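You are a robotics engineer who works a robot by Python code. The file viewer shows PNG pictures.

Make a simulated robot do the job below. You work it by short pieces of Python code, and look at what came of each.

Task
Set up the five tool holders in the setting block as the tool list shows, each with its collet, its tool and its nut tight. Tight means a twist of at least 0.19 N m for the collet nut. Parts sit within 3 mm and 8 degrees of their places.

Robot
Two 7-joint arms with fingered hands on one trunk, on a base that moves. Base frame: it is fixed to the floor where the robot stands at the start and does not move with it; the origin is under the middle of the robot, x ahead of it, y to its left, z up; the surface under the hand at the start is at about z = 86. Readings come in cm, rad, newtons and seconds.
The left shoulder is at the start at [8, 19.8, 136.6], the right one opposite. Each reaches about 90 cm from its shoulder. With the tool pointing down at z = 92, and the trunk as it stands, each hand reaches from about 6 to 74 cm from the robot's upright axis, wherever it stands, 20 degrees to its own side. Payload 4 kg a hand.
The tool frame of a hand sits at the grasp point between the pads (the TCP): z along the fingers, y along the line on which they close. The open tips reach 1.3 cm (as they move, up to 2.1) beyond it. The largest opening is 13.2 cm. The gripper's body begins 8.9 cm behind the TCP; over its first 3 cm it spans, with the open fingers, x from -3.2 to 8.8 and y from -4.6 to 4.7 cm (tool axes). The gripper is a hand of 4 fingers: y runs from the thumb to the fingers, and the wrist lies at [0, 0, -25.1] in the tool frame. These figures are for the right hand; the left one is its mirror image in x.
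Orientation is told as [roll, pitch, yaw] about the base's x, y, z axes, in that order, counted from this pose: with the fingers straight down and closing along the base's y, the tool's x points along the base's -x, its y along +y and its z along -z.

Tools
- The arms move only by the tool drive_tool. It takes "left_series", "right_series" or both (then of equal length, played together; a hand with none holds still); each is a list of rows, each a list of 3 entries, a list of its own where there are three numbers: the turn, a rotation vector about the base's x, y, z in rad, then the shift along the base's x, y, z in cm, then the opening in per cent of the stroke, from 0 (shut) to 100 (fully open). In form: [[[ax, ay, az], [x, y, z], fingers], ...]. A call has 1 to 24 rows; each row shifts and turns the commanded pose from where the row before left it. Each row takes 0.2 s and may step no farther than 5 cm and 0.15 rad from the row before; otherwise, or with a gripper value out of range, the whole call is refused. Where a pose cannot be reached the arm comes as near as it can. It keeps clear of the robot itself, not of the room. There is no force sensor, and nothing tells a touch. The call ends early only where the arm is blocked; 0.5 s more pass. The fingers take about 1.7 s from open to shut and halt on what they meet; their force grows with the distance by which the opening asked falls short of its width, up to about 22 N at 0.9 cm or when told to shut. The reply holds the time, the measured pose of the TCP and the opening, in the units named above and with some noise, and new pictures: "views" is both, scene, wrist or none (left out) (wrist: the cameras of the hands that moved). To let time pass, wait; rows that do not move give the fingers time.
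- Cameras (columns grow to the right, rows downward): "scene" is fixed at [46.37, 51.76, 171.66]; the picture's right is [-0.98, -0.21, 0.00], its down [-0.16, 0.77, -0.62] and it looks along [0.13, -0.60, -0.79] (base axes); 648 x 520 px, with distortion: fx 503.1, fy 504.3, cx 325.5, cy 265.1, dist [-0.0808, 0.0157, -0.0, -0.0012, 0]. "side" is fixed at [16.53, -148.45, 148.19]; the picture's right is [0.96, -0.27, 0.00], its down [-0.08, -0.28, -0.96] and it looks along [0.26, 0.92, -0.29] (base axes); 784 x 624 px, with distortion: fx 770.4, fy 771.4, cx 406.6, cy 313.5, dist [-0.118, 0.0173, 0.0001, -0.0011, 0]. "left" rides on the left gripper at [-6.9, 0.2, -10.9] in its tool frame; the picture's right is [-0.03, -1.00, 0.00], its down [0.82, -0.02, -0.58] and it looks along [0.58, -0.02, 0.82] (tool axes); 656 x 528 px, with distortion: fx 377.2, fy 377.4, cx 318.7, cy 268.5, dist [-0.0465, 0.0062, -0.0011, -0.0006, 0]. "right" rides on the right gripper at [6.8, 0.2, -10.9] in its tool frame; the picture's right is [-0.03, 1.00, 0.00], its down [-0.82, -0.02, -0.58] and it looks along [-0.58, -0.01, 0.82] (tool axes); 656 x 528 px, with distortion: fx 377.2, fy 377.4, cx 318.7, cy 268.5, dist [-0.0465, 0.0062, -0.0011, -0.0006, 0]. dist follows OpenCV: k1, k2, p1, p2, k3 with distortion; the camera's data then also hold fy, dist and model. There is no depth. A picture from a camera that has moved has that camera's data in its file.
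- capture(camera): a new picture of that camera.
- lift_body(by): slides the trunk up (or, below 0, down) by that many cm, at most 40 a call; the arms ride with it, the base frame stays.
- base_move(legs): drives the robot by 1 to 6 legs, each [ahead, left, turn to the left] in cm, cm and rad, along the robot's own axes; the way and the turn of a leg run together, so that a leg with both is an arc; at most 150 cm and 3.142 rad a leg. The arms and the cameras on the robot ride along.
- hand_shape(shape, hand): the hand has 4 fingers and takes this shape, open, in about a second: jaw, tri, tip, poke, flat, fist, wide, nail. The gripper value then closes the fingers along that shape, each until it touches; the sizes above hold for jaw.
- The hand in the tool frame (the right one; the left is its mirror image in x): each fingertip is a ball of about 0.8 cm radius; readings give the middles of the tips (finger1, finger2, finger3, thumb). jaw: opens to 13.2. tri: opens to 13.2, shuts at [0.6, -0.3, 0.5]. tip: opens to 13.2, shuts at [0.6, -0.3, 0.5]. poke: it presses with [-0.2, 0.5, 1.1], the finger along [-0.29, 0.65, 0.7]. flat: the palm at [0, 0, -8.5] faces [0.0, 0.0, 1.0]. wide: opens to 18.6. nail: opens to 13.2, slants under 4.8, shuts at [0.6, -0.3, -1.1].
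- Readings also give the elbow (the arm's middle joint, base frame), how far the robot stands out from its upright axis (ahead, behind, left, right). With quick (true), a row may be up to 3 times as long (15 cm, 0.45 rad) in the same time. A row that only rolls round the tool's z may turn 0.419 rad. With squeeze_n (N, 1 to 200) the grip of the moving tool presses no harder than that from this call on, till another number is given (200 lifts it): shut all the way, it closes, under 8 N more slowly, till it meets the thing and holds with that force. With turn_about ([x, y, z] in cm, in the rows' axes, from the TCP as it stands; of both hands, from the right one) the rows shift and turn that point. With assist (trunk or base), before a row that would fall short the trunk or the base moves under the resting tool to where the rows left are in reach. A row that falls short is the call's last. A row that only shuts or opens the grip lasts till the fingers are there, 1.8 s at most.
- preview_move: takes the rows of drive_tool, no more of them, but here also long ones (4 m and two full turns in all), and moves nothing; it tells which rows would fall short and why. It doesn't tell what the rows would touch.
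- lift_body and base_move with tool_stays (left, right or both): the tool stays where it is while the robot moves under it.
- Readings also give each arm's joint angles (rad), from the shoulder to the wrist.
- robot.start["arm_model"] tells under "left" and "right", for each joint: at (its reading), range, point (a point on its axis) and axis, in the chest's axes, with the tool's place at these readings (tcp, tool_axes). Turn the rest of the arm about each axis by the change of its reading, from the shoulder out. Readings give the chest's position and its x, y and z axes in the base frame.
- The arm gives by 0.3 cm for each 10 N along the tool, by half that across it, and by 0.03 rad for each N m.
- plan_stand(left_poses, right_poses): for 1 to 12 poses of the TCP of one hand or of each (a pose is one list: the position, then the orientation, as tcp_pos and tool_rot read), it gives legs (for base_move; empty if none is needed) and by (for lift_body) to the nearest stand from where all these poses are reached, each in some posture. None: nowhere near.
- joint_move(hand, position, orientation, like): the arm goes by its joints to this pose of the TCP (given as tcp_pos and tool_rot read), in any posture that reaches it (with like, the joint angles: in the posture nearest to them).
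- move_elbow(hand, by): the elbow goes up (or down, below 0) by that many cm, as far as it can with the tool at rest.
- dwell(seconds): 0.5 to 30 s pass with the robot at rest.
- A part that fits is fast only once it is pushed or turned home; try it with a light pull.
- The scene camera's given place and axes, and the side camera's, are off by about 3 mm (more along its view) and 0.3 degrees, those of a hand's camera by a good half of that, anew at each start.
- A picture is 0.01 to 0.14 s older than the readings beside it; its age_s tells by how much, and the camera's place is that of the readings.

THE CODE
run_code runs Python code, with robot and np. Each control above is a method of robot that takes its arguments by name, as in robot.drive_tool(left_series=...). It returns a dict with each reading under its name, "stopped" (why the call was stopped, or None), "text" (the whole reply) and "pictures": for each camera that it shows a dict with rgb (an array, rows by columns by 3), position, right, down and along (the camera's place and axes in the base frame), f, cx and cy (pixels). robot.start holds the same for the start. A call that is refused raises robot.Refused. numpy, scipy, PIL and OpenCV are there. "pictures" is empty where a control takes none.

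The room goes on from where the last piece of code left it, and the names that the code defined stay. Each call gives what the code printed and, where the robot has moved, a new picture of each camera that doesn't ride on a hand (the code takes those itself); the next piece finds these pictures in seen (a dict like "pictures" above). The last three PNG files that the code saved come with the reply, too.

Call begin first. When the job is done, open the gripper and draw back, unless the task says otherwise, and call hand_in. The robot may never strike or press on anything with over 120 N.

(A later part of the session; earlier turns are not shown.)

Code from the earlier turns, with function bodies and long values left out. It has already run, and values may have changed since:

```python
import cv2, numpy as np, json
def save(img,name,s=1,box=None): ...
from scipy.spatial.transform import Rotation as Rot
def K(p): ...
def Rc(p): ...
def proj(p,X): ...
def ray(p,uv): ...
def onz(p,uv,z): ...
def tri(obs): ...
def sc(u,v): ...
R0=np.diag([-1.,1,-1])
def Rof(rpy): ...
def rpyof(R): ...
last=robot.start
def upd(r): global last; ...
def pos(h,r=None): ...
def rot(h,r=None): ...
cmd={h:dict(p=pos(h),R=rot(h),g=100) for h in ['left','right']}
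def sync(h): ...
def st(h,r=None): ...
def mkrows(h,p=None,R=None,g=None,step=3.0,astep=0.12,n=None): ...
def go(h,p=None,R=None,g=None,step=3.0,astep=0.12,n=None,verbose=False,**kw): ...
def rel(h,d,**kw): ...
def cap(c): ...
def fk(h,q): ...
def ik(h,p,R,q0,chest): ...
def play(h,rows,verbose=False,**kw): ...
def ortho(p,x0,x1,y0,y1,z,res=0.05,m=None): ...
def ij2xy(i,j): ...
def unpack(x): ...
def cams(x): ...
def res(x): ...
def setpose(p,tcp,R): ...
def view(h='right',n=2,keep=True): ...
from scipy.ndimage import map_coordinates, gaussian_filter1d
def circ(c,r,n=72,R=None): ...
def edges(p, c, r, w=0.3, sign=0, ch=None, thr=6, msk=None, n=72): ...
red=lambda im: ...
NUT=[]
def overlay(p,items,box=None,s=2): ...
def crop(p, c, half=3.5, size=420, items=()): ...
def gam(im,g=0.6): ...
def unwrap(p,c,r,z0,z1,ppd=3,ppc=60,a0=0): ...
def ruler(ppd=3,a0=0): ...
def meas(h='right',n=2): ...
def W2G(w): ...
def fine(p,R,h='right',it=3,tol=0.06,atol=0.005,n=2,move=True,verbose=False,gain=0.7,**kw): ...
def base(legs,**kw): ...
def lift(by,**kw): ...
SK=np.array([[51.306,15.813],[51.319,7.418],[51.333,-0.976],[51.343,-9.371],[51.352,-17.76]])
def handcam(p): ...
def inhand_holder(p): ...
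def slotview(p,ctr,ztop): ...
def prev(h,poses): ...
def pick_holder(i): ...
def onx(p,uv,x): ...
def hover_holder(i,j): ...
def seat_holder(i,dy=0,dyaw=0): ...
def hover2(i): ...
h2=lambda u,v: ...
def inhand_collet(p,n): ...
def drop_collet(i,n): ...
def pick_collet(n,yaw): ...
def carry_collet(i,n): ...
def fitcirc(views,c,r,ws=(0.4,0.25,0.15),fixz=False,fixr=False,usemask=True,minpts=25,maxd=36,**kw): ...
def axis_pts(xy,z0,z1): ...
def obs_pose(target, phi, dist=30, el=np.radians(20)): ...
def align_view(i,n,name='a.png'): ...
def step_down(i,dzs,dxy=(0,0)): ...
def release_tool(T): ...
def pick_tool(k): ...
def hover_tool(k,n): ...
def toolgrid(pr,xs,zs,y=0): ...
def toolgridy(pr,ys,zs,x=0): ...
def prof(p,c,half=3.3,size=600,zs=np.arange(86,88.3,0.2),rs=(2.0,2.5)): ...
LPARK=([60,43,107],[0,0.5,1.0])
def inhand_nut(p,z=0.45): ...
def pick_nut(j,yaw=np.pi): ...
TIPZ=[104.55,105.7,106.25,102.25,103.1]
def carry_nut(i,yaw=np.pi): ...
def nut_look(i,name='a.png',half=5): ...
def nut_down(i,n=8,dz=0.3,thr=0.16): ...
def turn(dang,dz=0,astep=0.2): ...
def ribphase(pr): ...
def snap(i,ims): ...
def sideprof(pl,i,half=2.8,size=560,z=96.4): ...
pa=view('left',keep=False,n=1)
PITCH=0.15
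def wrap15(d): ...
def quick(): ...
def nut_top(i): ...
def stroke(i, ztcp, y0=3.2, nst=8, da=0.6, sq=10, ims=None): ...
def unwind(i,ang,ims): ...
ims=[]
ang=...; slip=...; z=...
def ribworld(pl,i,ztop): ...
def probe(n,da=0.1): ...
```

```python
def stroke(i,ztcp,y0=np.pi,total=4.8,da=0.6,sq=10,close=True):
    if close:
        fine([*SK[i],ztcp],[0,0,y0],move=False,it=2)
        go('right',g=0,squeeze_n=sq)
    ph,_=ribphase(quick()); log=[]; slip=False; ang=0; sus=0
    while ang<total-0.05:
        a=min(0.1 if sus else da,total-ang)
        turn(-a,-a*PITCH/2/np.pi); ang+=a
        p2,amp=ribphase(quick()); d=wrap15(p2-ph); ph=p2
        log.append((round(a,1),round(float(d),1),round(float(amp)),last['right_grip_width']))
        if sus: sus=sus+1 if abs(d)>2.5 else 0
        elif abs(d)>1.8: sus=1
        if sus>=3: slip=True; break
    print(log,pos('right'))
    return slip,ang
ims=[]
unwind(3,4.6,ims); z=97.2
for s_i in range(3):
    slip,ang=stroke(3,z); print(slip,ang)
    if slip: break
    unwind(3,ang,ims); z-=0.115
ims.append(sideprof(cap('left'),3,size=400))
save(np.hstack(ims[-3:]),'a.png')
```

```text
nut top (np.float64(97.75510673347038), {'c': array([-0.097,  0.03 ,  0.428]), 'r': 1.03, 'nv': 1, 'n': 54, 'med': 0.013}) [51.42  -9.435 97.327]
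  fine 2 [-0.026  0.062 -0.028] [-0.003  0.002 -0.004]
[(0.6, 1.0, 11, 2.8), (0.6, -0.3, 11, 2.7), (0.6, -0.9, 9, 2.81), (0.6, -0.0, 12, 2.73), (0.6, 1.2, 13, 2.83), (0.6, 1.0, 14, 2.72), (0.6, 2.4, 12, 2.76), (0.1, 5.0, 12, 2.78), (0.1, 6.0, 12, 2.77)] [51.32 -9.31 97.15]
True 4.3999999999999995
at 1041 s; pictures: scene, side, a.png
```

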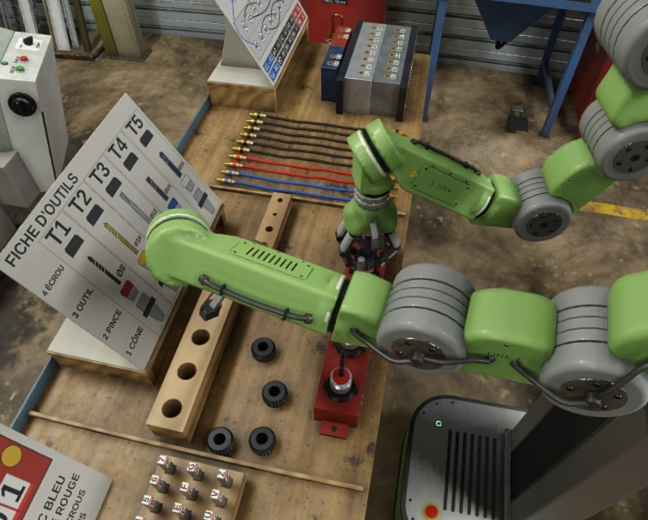

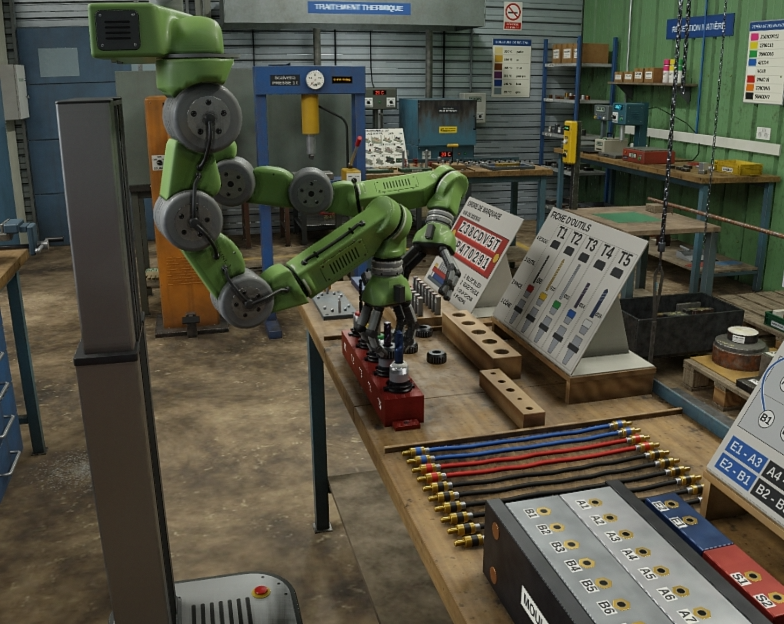

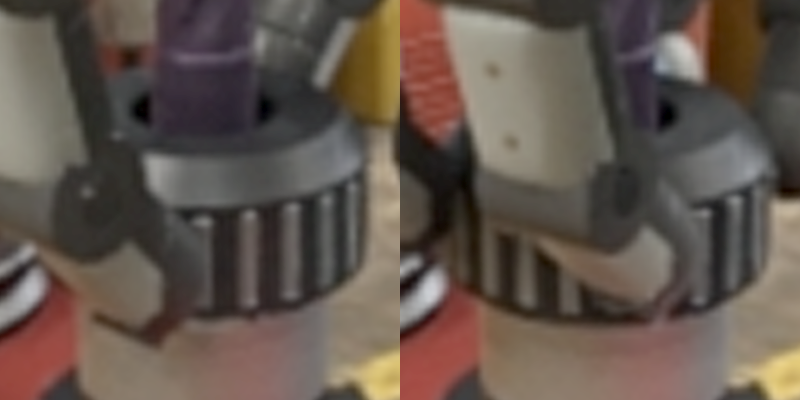

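```python
def lagz(n=4):
    pm,Rm=meas(n=n); return Rot.from_matrix(Rm@cmd['right']['R'].T).as_rotvec()[2]
print('lag slipping at 10N',lagz())
def final_twist(i,ztcp,y0=0.6,n=7,sq=200):
    go('right',g=W2G(4.3))
    cy=rpyof(cmd['right']['R'])[2]
    return cy
go('right',g=W2G(4.3))
print('lag free',lagz())
turn(1.9,astep=0.3); turn(-0.15)
fine([*SK[3],97.15],[0,0,rpyof(cmd['right']['R'])[2]],move=False,it=2,atol=0.02)
turn(-0.1); l0=lagz(); print('lag free cw',l0)
go('right',g=0,squeeze_n=200)
ph,_=ribphase(quick())
for k in range(7):
    turn(-0.06); l=lagz(3); p2,amp=ribphase(quick()); d=wrap15(p2-ph); ph=p2
    print(k,'slip %.1f of 3.4'%d,'lag %.4f -> %.2f Nm'%(l-l0,(l-l0)/0.03),last['right_grip_width'],pos('right'))
pr,pl=nut_look(3)
```

```text
lag slipping at 10N 0.0052710190989146396
lag free -0.005535002843311185
  fine 2 [-0.003 -0.033 -0.106] [-0.002 -0.003 -0.002]
lag free cw -0.0012927640367869947
0 slip 3.9 of 3.4 lag 0.0026 -> 0.09 Nm 2.8 [51.41 -9.38 97.15]
1 slip 1.7 of 3.4 lag 0.0131 -> 0.44 Nm 2.76 [51.41 -9.4  97.16]
2 slip 0.5 of 3.4 lag 0.0175 -> 0.58 Nm 2.75 [51.41 -9.39 97.18]
3 slip 0.5 of 3.4 lag 0.0131 -> 0.44 Nm 2.75 [51.41 -9.39 97.19]
4 slip 0.3 of 3.4 lag 0.0123 -> 0.41 Nm 2.78 [51.41 -9.4  97.18]
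5 slip 0.1 of 3.4 lag 0.0151 -> 0.50 Nm 2.76 [51.4  -9.41 97.18]
6 slip 0.7 of 3.4 lag 0.0154 -> 0.51 Nm 2.77 [51.4  -9.41 97.17]
cmd [51.559 -9.131 96.891] tcp [51.363 -9.35  97.26 ] [-0.002  0.    -0.001] 2.77
at 1074 s; pictures: scene, side, a.png
```

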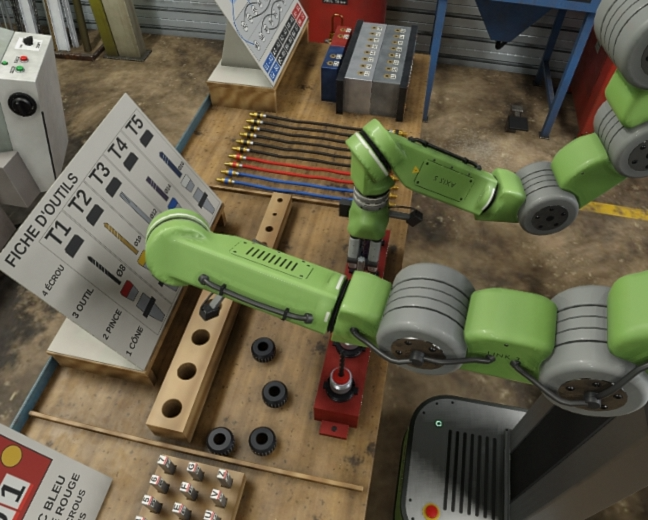

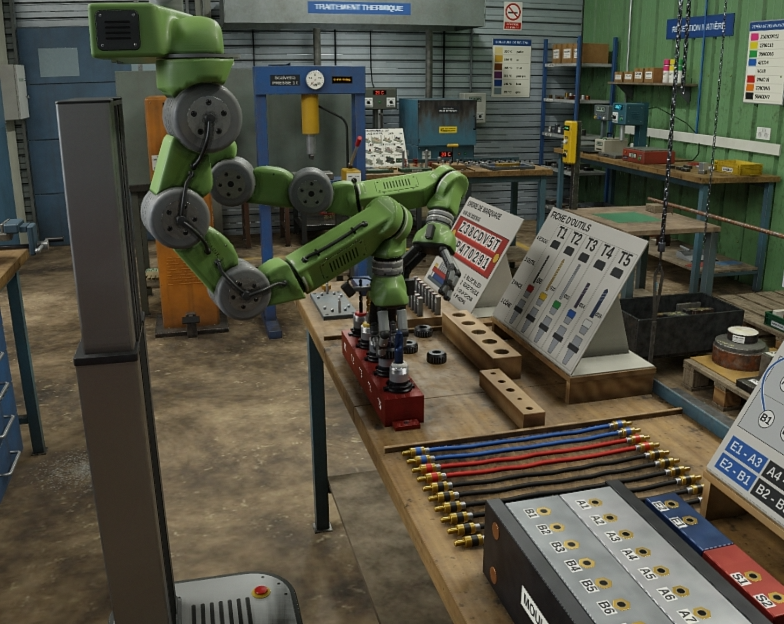

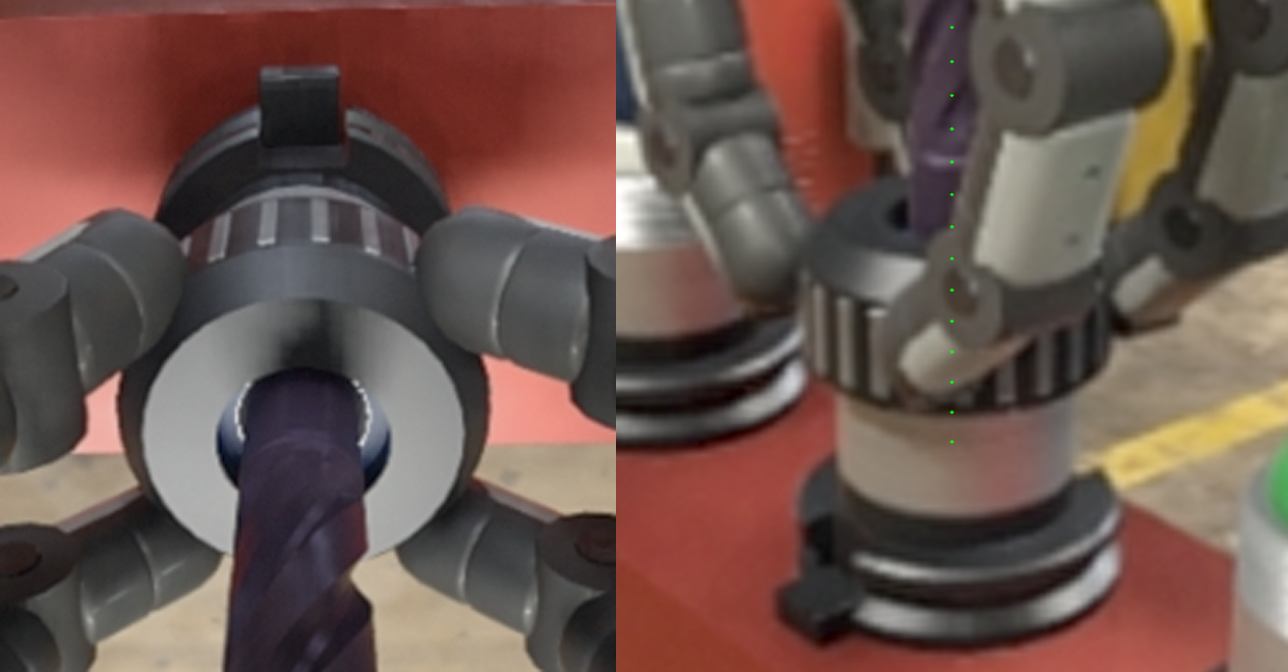

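```python
for k in range(3):
    turn(-0.07); l=lagz(3); p2,amp=ribphase(quick()); d=wrap15(p2-ph); ph=p2
    print(k,'slip %.1f of 4'%d,'lag %.4f -> %.2f Nm'%(l-l0,(l-l0)/0.03),last['right_grip_width'],pos('right'))
go('right',g=W2G(4.3))
print('free',lagz())
for k in range(3):
    turn(-0.07); print('free cw',lagz(3))
pr,f=nut_top(3); print(pr['tcp'][2]+f['c'][2],f)
```

```text
0 slip 0.4 of 4 lag 0.0173 -> 0.58 Nm 2.73 [51.39 -9.42 97.18]
1 slip 0.2 of 4 lag 0.0251 -> 0.84 Nm 2.73 [51.38 -9.43 97.18]
2 slip -0.1 of 4 lag 0.0237 -> 0.79 Nm 2.73 [51.38 -9.43 97.18]
free -0.004742226131376111
free cw -0.00015256674187559267
free cw -0.0006909651232858583
free cw -0.0008318767814905182
97.62943440269449 {'c': array([-0.12 , -0.047,  0.391]), 'r': 1.03, 'nv': 1, 'n': 52, 'med': 0.006}
at 1093 s; pictures: scene, side
```

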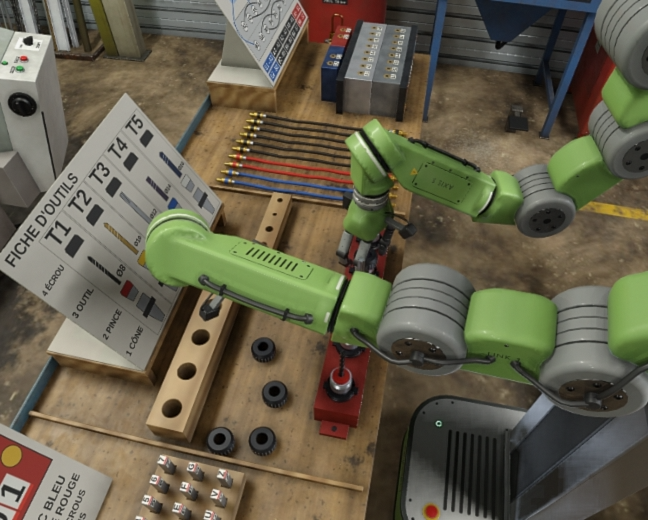

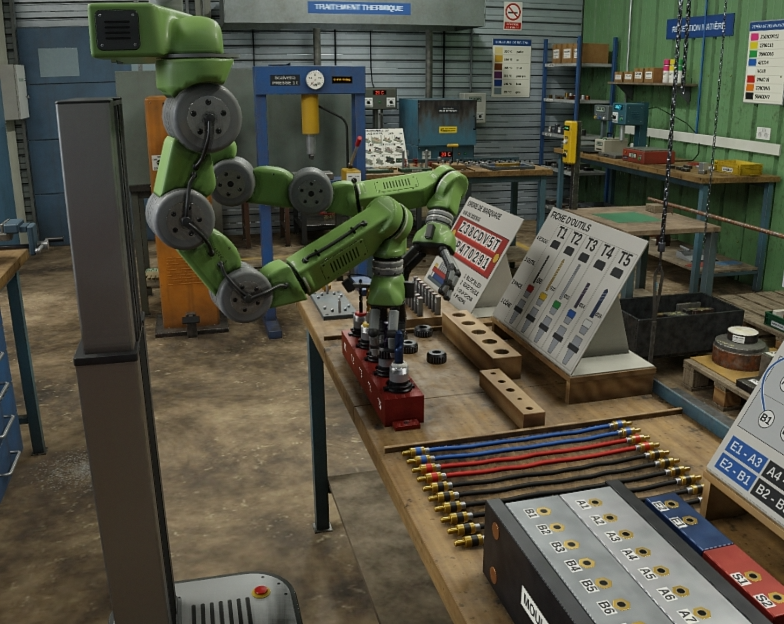

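```python
def leave(i):
    p_=cmd['right']['p']
    go('right',[p_[0],p_[1],max(TIPZ[i]+2.0,105)],step=1.5)
    go('right',[62,p_[1],max(TIPZ[i]+2.0,106)])
def inhand_nut(p,z=0.45):
    q=handcam(p)
    f=fitcirc([q],[0,0,z],1.03,ws=(0.3,0.2,0.12),sign=0,fixz=True,usemask=False,thr=2.5)
    return f
def setyaw(y,p=None):
    # unambiguous turn about z: current yaw taken in (-2.6, 3.7)
    cy=rpyof(cmd['right']['R'])[2]
    if cy<-2.6: cy+=2*np.pi
    if abs(y-cy)>2.5: go('right',None,[0,0,(y+cy)/2],astep=0.14)
    go('right',p,[0,0,y],astep=0.14)
def carry_nut(i,yaw=np.pi):
    p_=cmd['right']['p']; zh=TIPZ[i]+1.75+0.7
    go('right',[max(p_[0],62),p_[1],95],step=1.5)
    go('right',[max(p_[0],62),p_[1],zh],step=2.5)
    go('right',[62,SK[i][1],zh],[0,0,yaw],step=2.5)
    go('right',[54,SK[i][1],zh],[0,0,yaw],step=2.5)
    fine([*SK[i],zh],[0,0,yaw],it=2,step=1.5)
    tpL,RL,cp=obs_pose([*SK[i],98],np.radians(-128),dist=33)
    go('left',tpL,RL)
    return nut_look(i)
go('left',*LPARK)
leave(3)
setyaw(np.pi,[65,0,103])
pick_nut(3)
assert 2.4<last['right_grip_width']<3.2
pr,pl=carry_nut(4)
```

```text
fine 1 [ 0.019  0.086 -0.166] [ 0.005 -0.002 -0.002]
{'c': array([67.473,  8.829, 88.18 ]), 'r': 1.002, 'nv': 1, 'n': 29, 'med': 0.007} [67.37   8.904 88.192]
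  fine 1 [-0.024 -0.011 -0.04 ] [ 0.004 -0.001 -0.003]
held {'c': array([-0.055, -0.025,  0.45 ]), 'r': 1.039, 'nv': 1, 'n': 52, 'med': 0.007} {'c': array([-0.015, -0.068,  0.45 ]), 'r': 1.053, 'nv': 1, 'n': 42, 'med': 0.006} 2.91 [[ 1.75  2.    0.45]
 [-1.82  2.01  0.52]
 [-1.76 -2.27  0.45]
 [ 1.82 -2.2   0.49]]
  fine 2 [ 0.08  -0.008 -0.038] [ 0.002  0.    -0.002]
cmd [ 51.477 -17.511 105.131] tcp [ 51.341 -17.957 105.487] [ 0.   -0.   -3.14] 2.93
at 1137 s; pictures: scene, side, c.png, a.png
```

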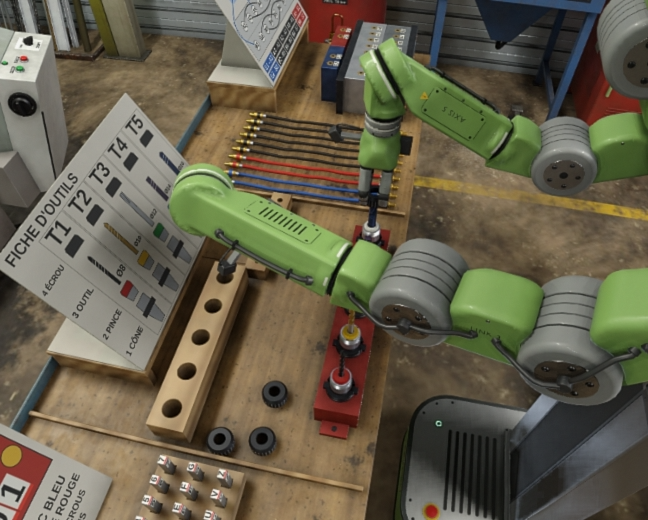

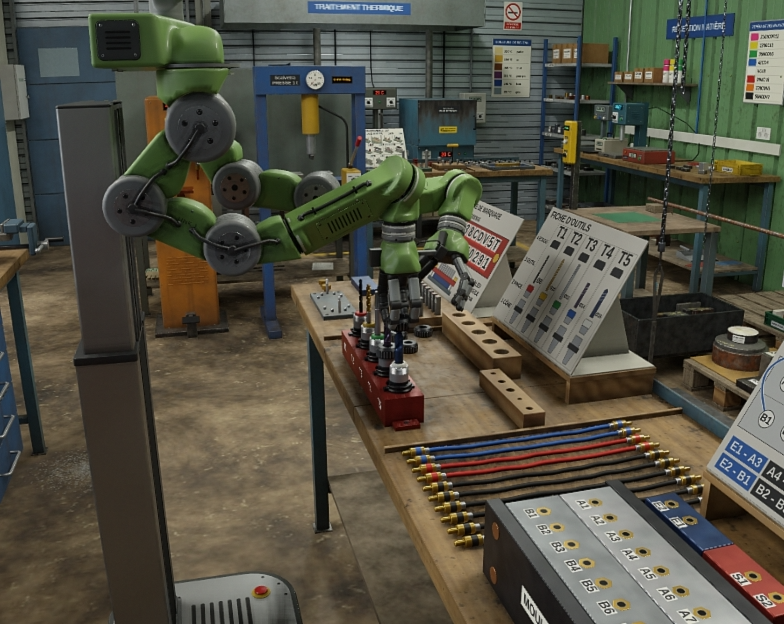

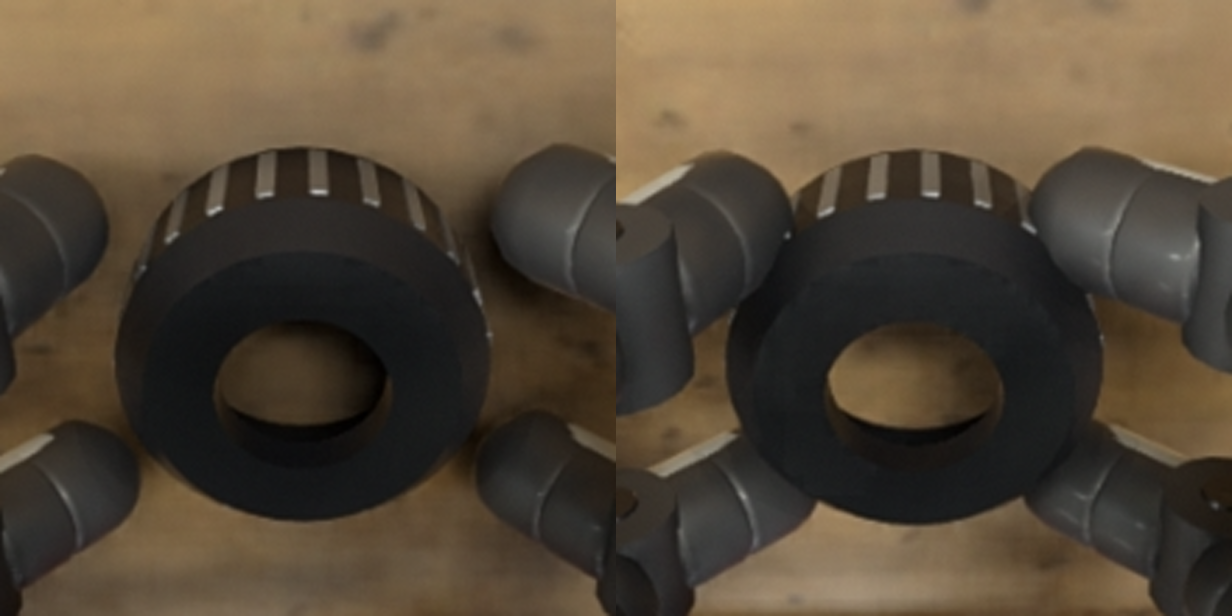

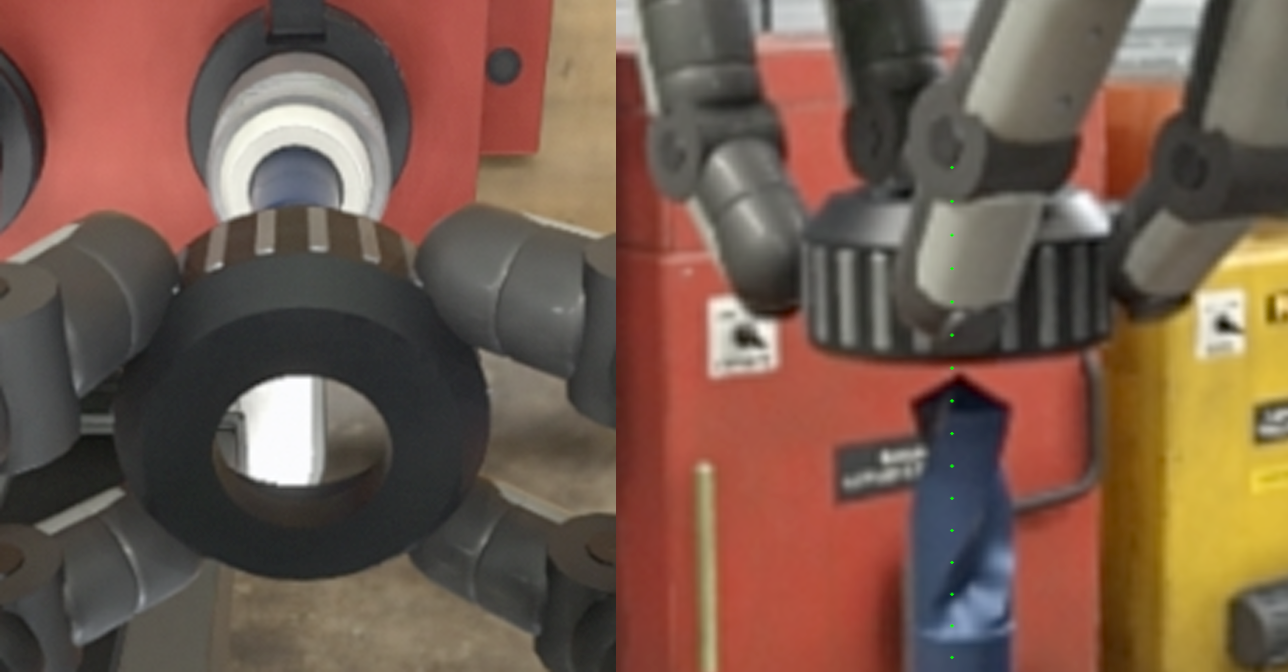

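```python
def slide_nut(i,o=(0,0)):
    xy=SK[i]+np.array(o)
    z=pos('right')[2]
    fine([*xy,z-0.1],[0,0,np.pi],move=False,it=2)
    rel('right',[0,0,-3.0],step=0.5)
    pr,pl=nut_look(i,'b.png')
    assert abs(pr['tcp'][2]-(z-3.1))<0.3
    rel('right',[0,0,98.8-pr['tcp'][2]],step=0.6)
    fine([*xy,98.8],[0,0,np.pi],move=False,it=2)
    pr,pl=nut_look(i,'c.png')
    return nut_down(i,n=5,thr=0.17)
off=slide_nut(4,(0,-0.06))
```

```text
fine 2 [ 0.039 -0.052  0.075] [ 0.    -0.    -0.002]
cmd [ 51.498 -17.548 101.936] tcp [ 51.312 -17.691 102.259] [-0.    -0.001 -3.139] 2.92
  fine 1 [-0.02   0.049 -0.043] [ 0.     0.    -0.002]
cmd [ 51.481 -17.505  98.443] tcp [ 51.367 -17.844  98.828] [ 0.     0.    -3.139] 2.92
[ 51.481 -17.505  98.143] [ 51.312 -17.788  98.556] 0.03 2.92
[ 51.481 -17.505  97.843] [ 51.383 -17.726  98.179] -0.05 2.92
[ 51.481 -17.505  97.543] [ 51.279 -17.768  97.958] 0.03 2.88
[ 51.481 -17.505  97.243] [ 51.337 -17.845  97.672] 0.05 2.88
[ 51.481 -17.505  96.943] [ 51.337 -17.837  97.631] 0.31 2.89
at 1158 s; pictures: scene, side, b.png, c.png, a.png
```

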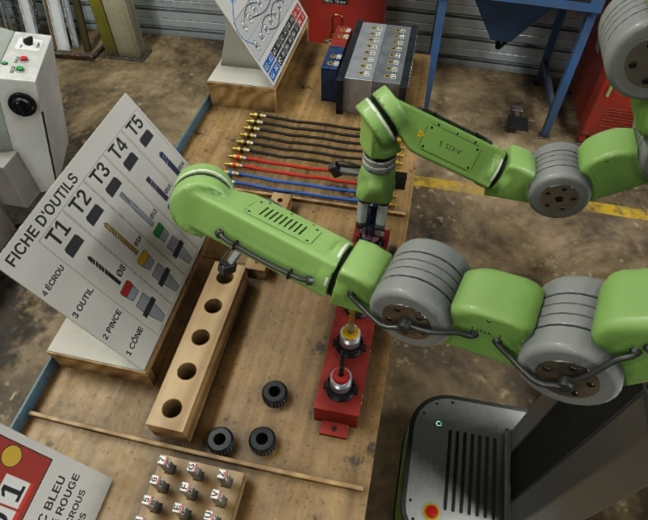

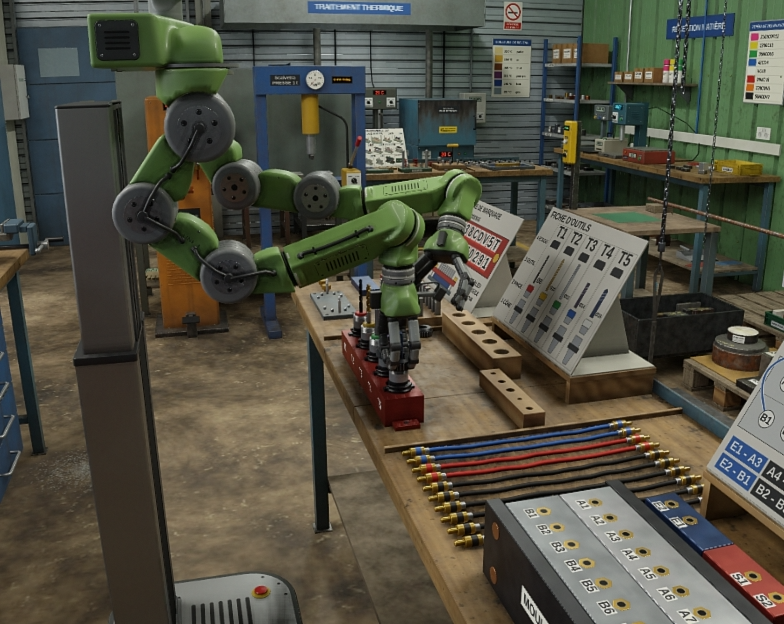

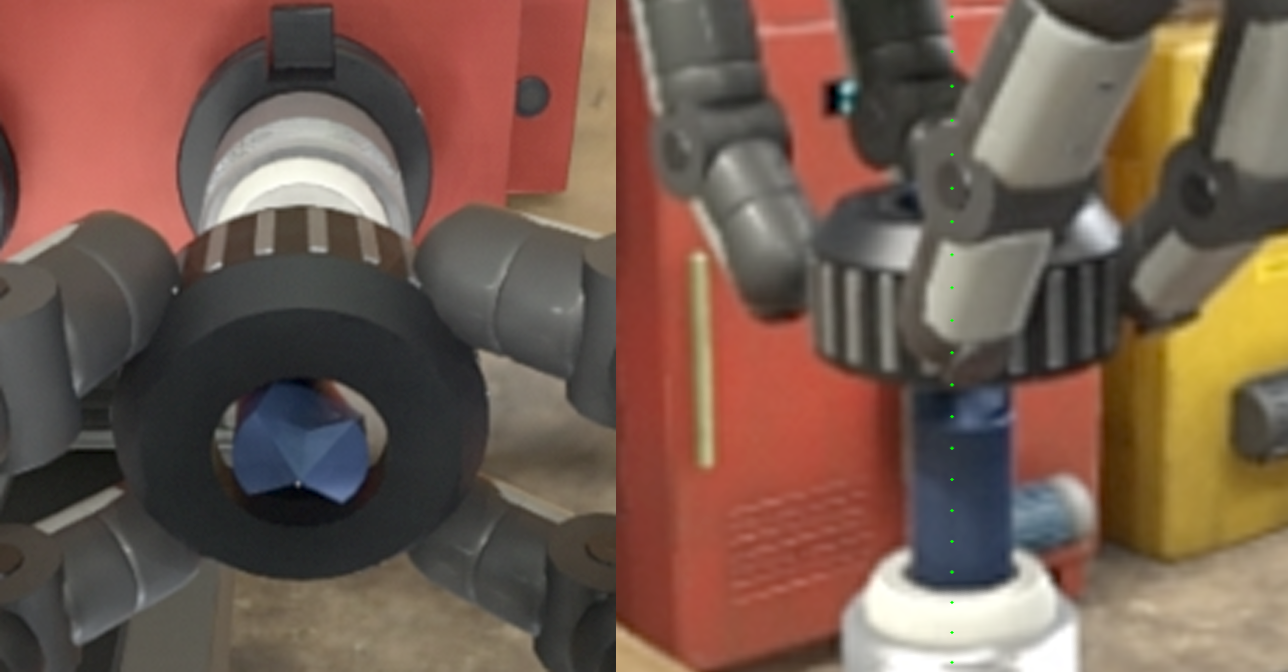

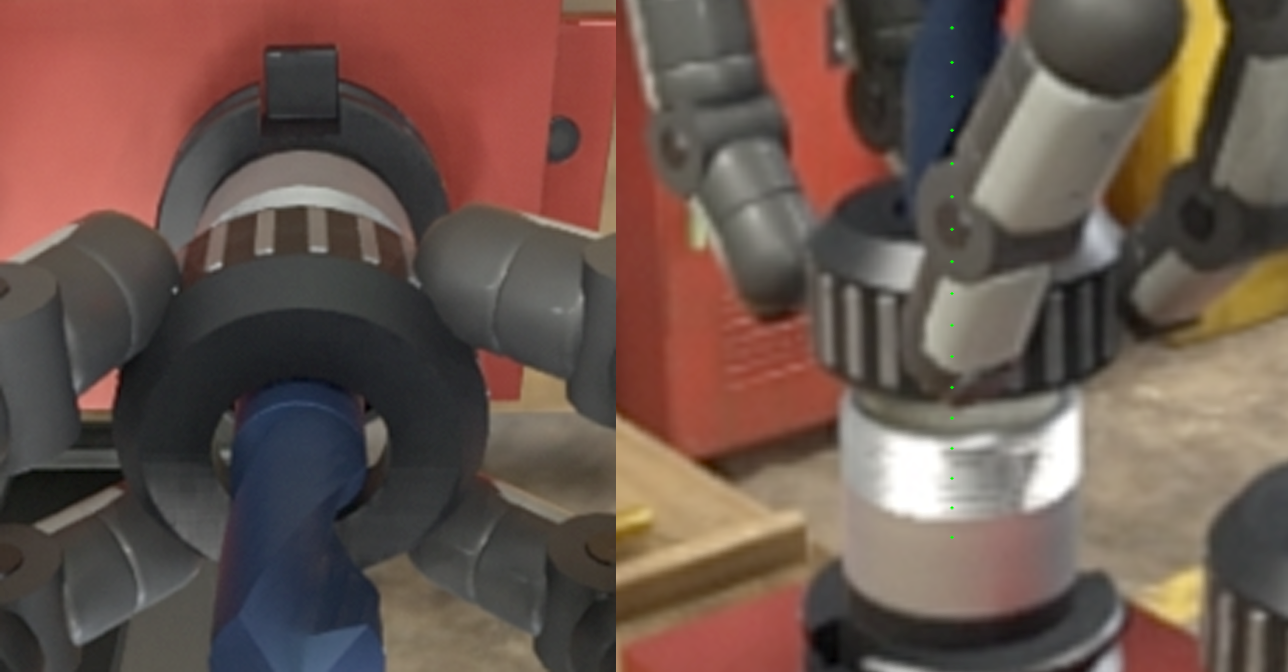

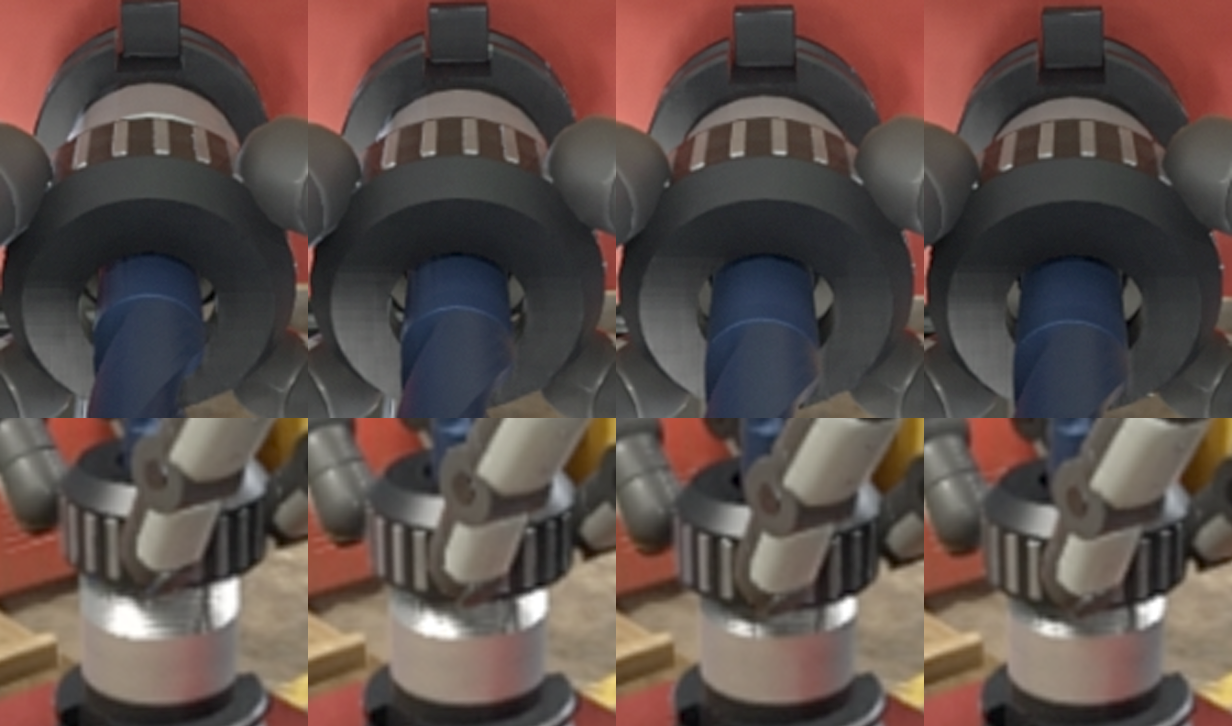

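```python
def screw(i,zgrip=0.45,zmin=97.1,total=4.8,first=True,tot=0,nmax=7):
    ims=[]
    for k in range(nmax):
        top=98.25-tot*PITCH/2/np.pi
        if first and k==0:
            slip,ang=stroke(i,None,total=total,close=False); rel('right',[0,0,0.2])
        else: slip,ang=stroke(i,max(top-zgrip,zmin),total=total)
        tot+=ang; print('stroke',k,'slip',slip,'total',round(tot,1))
        if slip: break
        unwind(i,ang,ims)
    ims.append(sideprof(cap('left'),i,size=400))
    ims=[cv2.resize(a,(300,300)) for a in ims]
    while len(ims)<8: ims.append(ims[0]*0)
    save(np.vstack([np.hstack(ims[:4]),np.hstack(ims[4:8])]),'a.png')
    return slip,tot
slip,tot=screw(4)
```

```text
[(0.6, 0.4, 13, 2.89), (0.6, -0.1, 11, 2.89), (0.6, -0.2, 11, 2.9), (0.6, -0.0, 13, 2.9), (0.6, 0.2, 13, 2.9), (0.6, 0.0, 12, 2.9), (0.6, -0.5, 12, 2.96), (0.6, 0.5, 12, 2.97)] [ 51.28 -17.87  97.38]
stroke 0 slip False total 4.8
nut top (np.float64(98.14979552648897), {'c': array([-0.089, -0.022,  0.65 ]), 'r': 1.03, 'nv': 1, 'n': 49, 'med': 0.009}) [ 51.275 -17.822  97.499]
  fine 2 [-0.009 -0.029  0.049] [0.004 0.001 0.002]
[(0.6, 0.5, 13, 2.77), (0.6, 0.5, 11, 2.73), (0.6, -0.1, 10, 2.79), (0.6, -0.0, 13, 2.81), (0.6, -0.1, 14, 2.68), (0.6, 0.4, 13, 2.63), (0.6, 0.6, 12, 2.71), (0.6, 0.4, 11, 2.67)] [ 51.4  -17.73  97.57]
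stroke 1 slip False total 9.6
nut top (np.float64(98.12038205405764), {'c': array([-0.04 , -0.005,  0.438]), 'r': 1.03, 'nv': 1, 'n': 43, 'med': 0.012}) [ 51.443 -17.749  97.682]
  fine 2 [-0.001 -0.019  0.009] [ 0.002  0.002 -0.   ]
[(0.6, -0.8, 12, 2.72), (0.6, -0.3, 9, 2.72), (0.6, -0.9, 8, 2.7), (0.6, -0.3, 13, 2.69), (0.6, 1.1, 13, 2.58), (0.6, -0.2, 11, 2.56), (0.6, 0.0, 11, 2.57), (0.6, 0.5, 11, 2.53)] [ 51.47 -17.68  97.47]
stroke 2 slip False total 14.4
nut top (np.float64(97.91714263477962), {'c': array([-0.081, -0.014,  0.375]), 'r': 1.03, 'nv': 1, 'n': 41, 'med': 0.011}) [ 51.479 -17.776  97.542]
  fine 1 [ 0.042  0.026 -0.108] [-0.003  0.001  0.   ]
[(0.6, 1.3, 14, 2.78), (0.6, 0.0, 12, 2.77), (0.6, -0.1, 9, 2.73), (0.6, -0.4, 11, 2.67), (0.6, 0.3, 11, 2.69), (0.6, 0.1, 11, 2.69), (0.6, 0.5, 11, 2.7), (0.6, -0.2, 11, 2.73)] [ 51.28 -17.78  97.43]
stroke 3 slip False total 19.2
nut top (np.float64(97.87120391601503), {'c': array([-0.017,  0.011,  0.266]), 'r': 1.03, 'nv': 1, 'n': 42, 'med': 0.02}) [ 51.361 -17.756  97.605]
  fine 1 [ 0.044  0.01  -0.037] [-0.    -0.002 -0.002]
[(0.6, 1.8, 14, 2.7), (0.1, 0.1, 15, 2.7), (0.6, 0.1, 11, 2.71), (0.6, -0.4, 12, 2.74), (0.6, 0.2, 15, 2.72), (0.6, 0.2, 15, 2.71), (0.6, 0.1, 14, 2.71), (0.6, 0.3, 14, 2.72), (0.5, 0.3, 14, 2.72)] [ 51.3  -17.82  97.32]
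stroke 4 slip False total 24.0
nut top (np.float64(97.62105866819404), {'c': array([-0.054, -0.014,  0.359]), 'r': 1.03, 'nv': 1, 'n': 48, 'med': 0.014}) [ 51.347 -17.865  97.262]
  fine 2 [ 0.003  0.004 -0.009] [-0.002  0.004  0.   ]
[(0.6, 1.4, 12, 2.77), (0.6, -0.1, 11, 2.77), (0.6, -0.1, 10, 2.76), (0.6, 0.3, 12, 2.76), (0.6, 0.7, 13, 2.76), (0.6, 2.4, 14, 2.75), (0.1, 0.4, 13, 2.75), (0.6, 6.2, 11, 2.73), (0.1, 0.7, 12, 2.72), (0.4, 3.2, 11, 2.72)] [ 51.18 -17.73  97.23]
stroke 5 slip False total 28.8
nut top (np.float64(97.57632219716128), {'c': array([-0.004,  0.027,  0.324]), 'r': 1.03, 'nv': 1, 'n': 41, 'med': 0.012}) [ 51.362 -17.772  97.252]
  fine 2 [ 0.095 -0.036  0.074] [ 0.001  0.001 -0.001]
[(0.6, 3.2, 7, 2.82), (0.1, 4.6, 9, 2.81), (0.1, 5.9, 13, 2.86)] [ 51.31 -17.68  96.95]
stroke 6 slip True total 29.6
at 1282 s; pictures: scene, side, a.png
```

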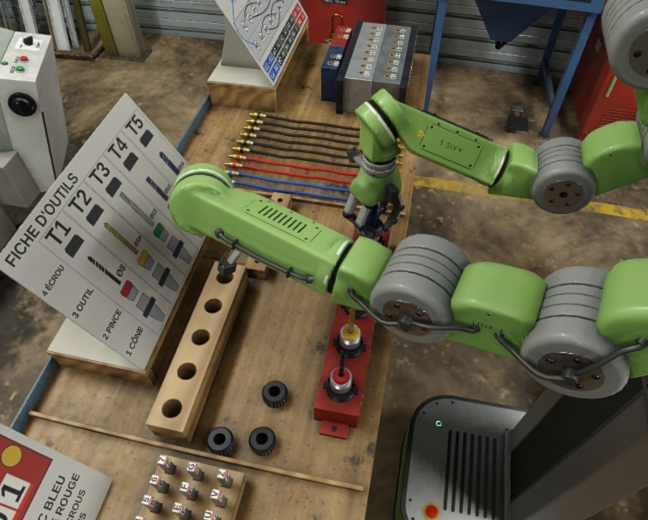

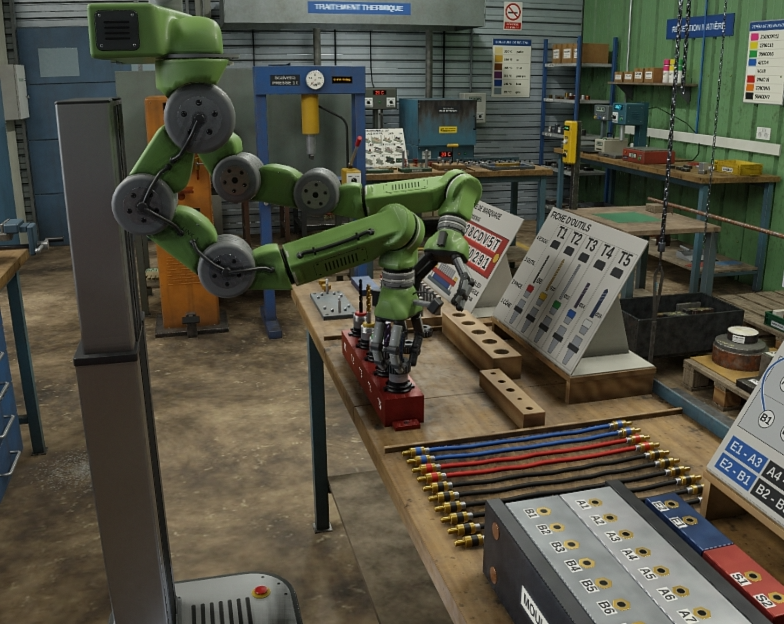

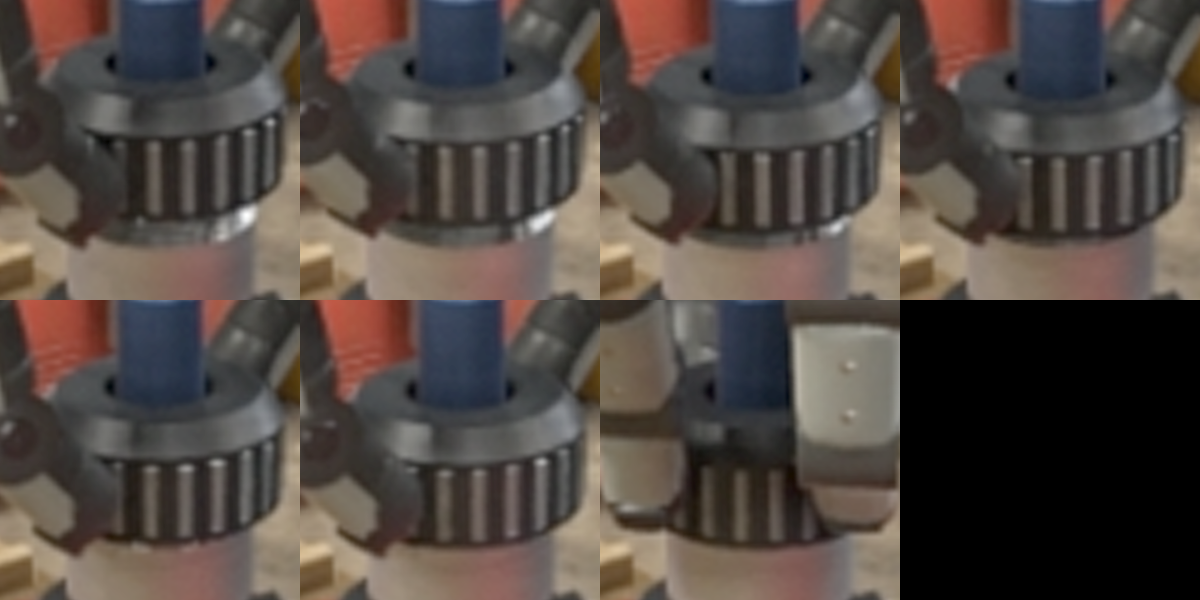

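```python
def final_twist(i,ztcp=97.15,target=0.55,nmax=12,back=0.3):
    go('right',g=W2G(4.3))
    turn(back,astep=0.3); turn(-0.1)
    fine([*SK[i],ztcp],[0,0,rpyof(cmd['right']['R'])[2]],move=False,it=2,atol=0.02)
    turn(-0.08); l0=lagz(3); turn(-0.08); l0=(l0+lagz(3))/2; print('zero',l0)
    go('right',g=0,squeeze_n=200)
    ph,_=ribphase(quick()); hi=0; sl=0
    for k in range(nmax):
        turn(-0.06); l=lagz(3); p2,amp=ribphase(quick()); d=wrap15(p2-ph); ph=p2; tq=(l-l0)/0.03
        print(k,'slip %.1f of 3.4'%d,'%.2f Nm'%tq,last['right_grip_width'],pos('right'))
        hi=hi+1 if tq>target-0.05 else 0; sl=sl+1 if d>2.7 else 0
        if hi>=2 or sl>=4: break
    pr,pl=nut_look(i,'b.png')
    go('right',g=W2G(4.3))
    turn(-0.07); print('zero after',lagz(3))
    pr,f=nut_top(i); print('top',pr['tcp'][2]+f['c'][2],f)
final_twist(4)
```

```text
fine 1 [0.05  0.008 0.024] [ 0.003 -0.004 -0.001]
zero -0.008120570025846149
0 slip 2.3 of 3.4 0.47 Nm 2.69 [ 51.31 -17.69  97.09]
1 slip 1.3 of 3.4 0.75 Nm 2.68 [ 51.32 -17.69  97.09]
2 slip -0.0 of 3.4 0.85 Nm 2.68 [ 51.33 -17.71  97.11]
cmd [ 51.452 -17.494  96.106] tcp [ 51.353 -17.763  97.111] [ 0.    -0.008  2.229] 2.68
zero after -0.007501988375706731
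top 97.64017146263271 {'c': array([-0.14 ,  0.001,  0.547]), 'r': 1.03, 'nv': 1, 'n': 54, 'med': 0.012}
at 1307 s; pictures: scene, side, b.png
```

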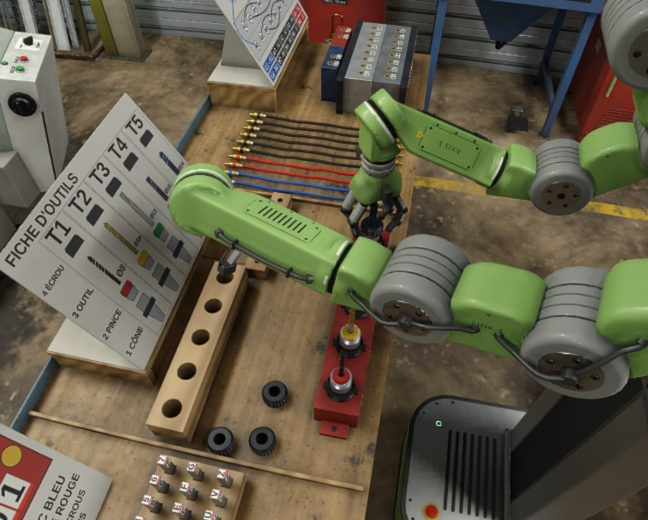

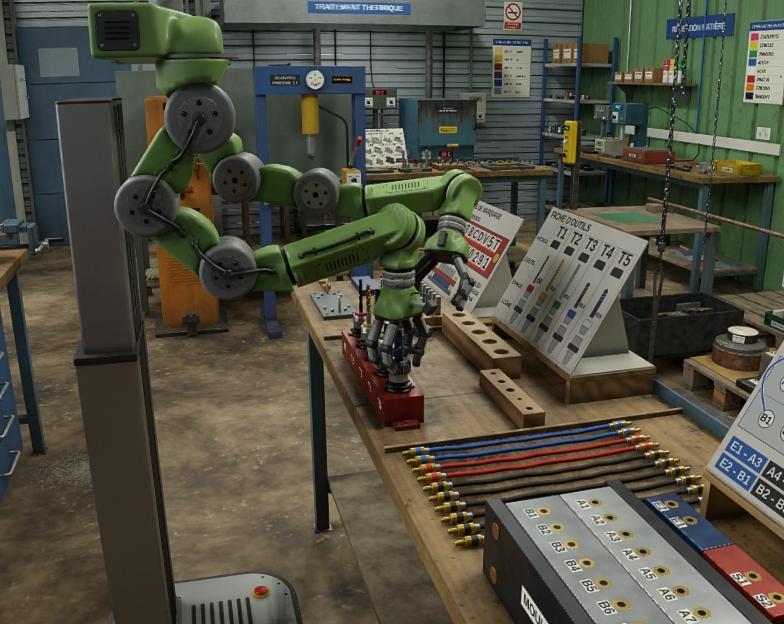

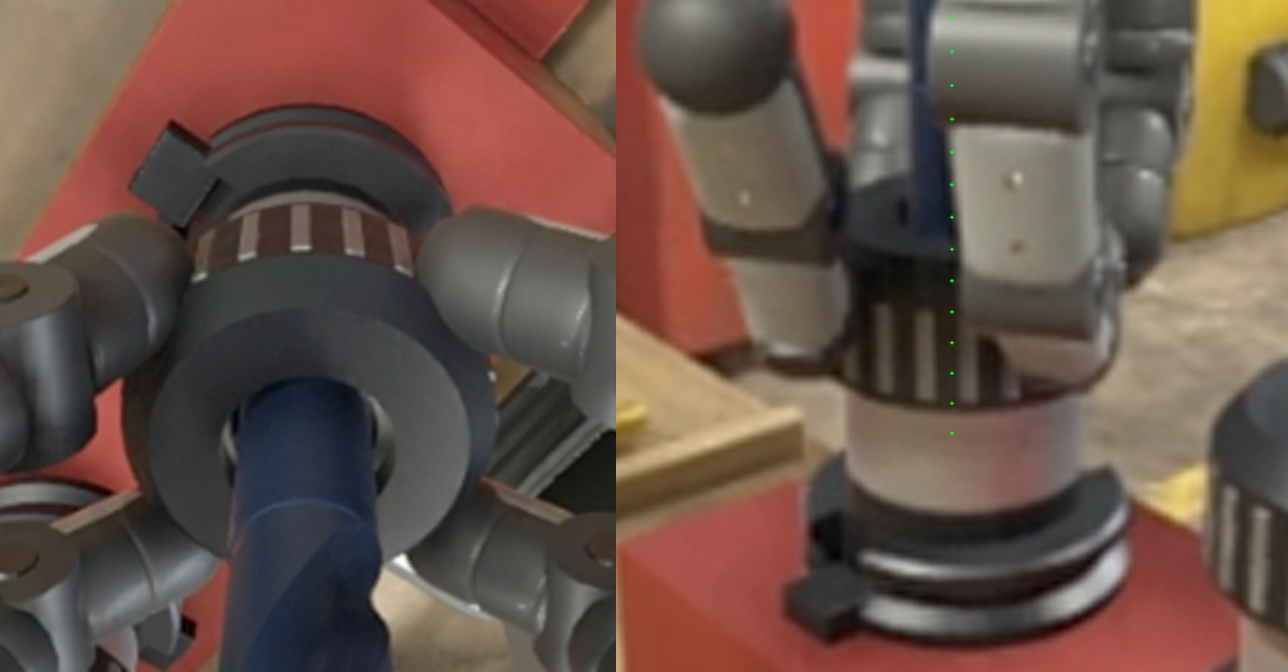

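```python
def resync():
    for h in ('left','right'):
        pm,Rm=meas(h,n=2); print(h,'cmd-meas',cmd[h]['p']-pm); cmd[h]['p']=pm; cmd[h]['R']=Rm
resync()
go('left',*LPARK)
leave(4)
setyaw(np.pi,[65,3,104])
resync()
def pick_nut(j,yaw=np.pi,zg=87.75):
    c=NUT[j]
    go('right',[max(c[0],64),c[1],100],[0,0,yaw],g=W2G(4.5))
    fine([c[0],c[1],91.5],[0,0,yaw],it=1,step=2)
    p=view(); f=fitcirc([p],[c[0],c[1],88.18],1.025,ws=(0.3,0.15),sign=0,fixz=True,usemask=False,thr=2.5); print(f,c)
    assert np.linalg.norm(f['c'][:2]-c[:2])<0.3
    c=(f['c']+c)/2
    go('right',cmd['right']['p']+[0,0,zg-91.5],step=1.2)
    fine([c[0],c[1],zg],[0,0,yaw],move=False,it=2)
    p0=view(keep=False,n=1)
    go('right',g=0,squeeze_n=10)
    rel('right',[0,0,2],step=0.7)
    p=view(keep=False,n=1); print('held',inhand_nut(p0,88.2-zg),inhand_nut(p,88.2-zg),p['g'],p['tips'])
    save(np.hstack([overlay(q,[],(210,110,430,330),2.8) for q in (p0,p)]),'c.png')
pick_nut(2,zg=87.9)
assert 2.4<last['right_grip_width']<3.2
def carry_nut(i,yaw=np.pi,zg=87.75):
    p_=cmd['right']['p']; zh=TIPZ[i]+(zg-86)+0.7
    go('right',[max(p_[0],62),p_[1],95],step=1.5)
    go('right',[max(p_[0],62),p_[1],zh],step=2.5)
    go('right',[62,SK[i][1],zh],[0,0,yaw],step=2.5)
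    tpL,RL,cp=obs_pose([*SK[i],98],np.radians(-128),dist=33)
    fine([57,SK[i][1],zh],[0,0,yaw],it=1,step=2.5)
    go('left',tpL,RL)
    fine([57,SK[i][1],zh],[0,0,yaw],it=1,move=False)
    go('right',cmd['right']['p']+[SK[i][0]-57,0,0],step=1.5)
    fine([*SK[i],zh],[0,0,yaw],it=2,move=False)
    return nut_look(i)
```

```text
left cmd-meas [ 0.108 -0.007  0.023]
right cmd-meas [ 0.14   0.278 -0.987]
left cmd-meas [-0.17   0.055  0.2  ]
right cmd-meas [-0.121 -0.174 -0.03 ]
  fine 1 [ 0.048  0.051 -0.054] [-0.003 -0.002 -0.001]
{'c': array([63.057, 17.069, 88.18 ]), 'r': 0.917, 'nv': 1, 'n': 69, 'med': 0.025} [62.909 17.113 88.18 ]
  fine 0 [ 0.024  0.008 -0.068] [-0.003 -0.002 -0.002]
held {'c': array([-0.078,  0.05 ,  0.3  ]), 'r': 1.037, 'nv': 1, 'n': 65, 'med': 0.006} {'c': array([-0.235, -0.02 ,  0.3  ]), 'r': 0.863, 'nv': 1, 'n': 51, 'med': 0.025} 2.74 [[ 1.79  2.22  0.48]
 [-1.78  2.18  0.51]
 [-1.81 -2.09  0.47]
 [ 1.94 -2.    0.49]]
at 1333 s; pictures: scene, side, c.png
```

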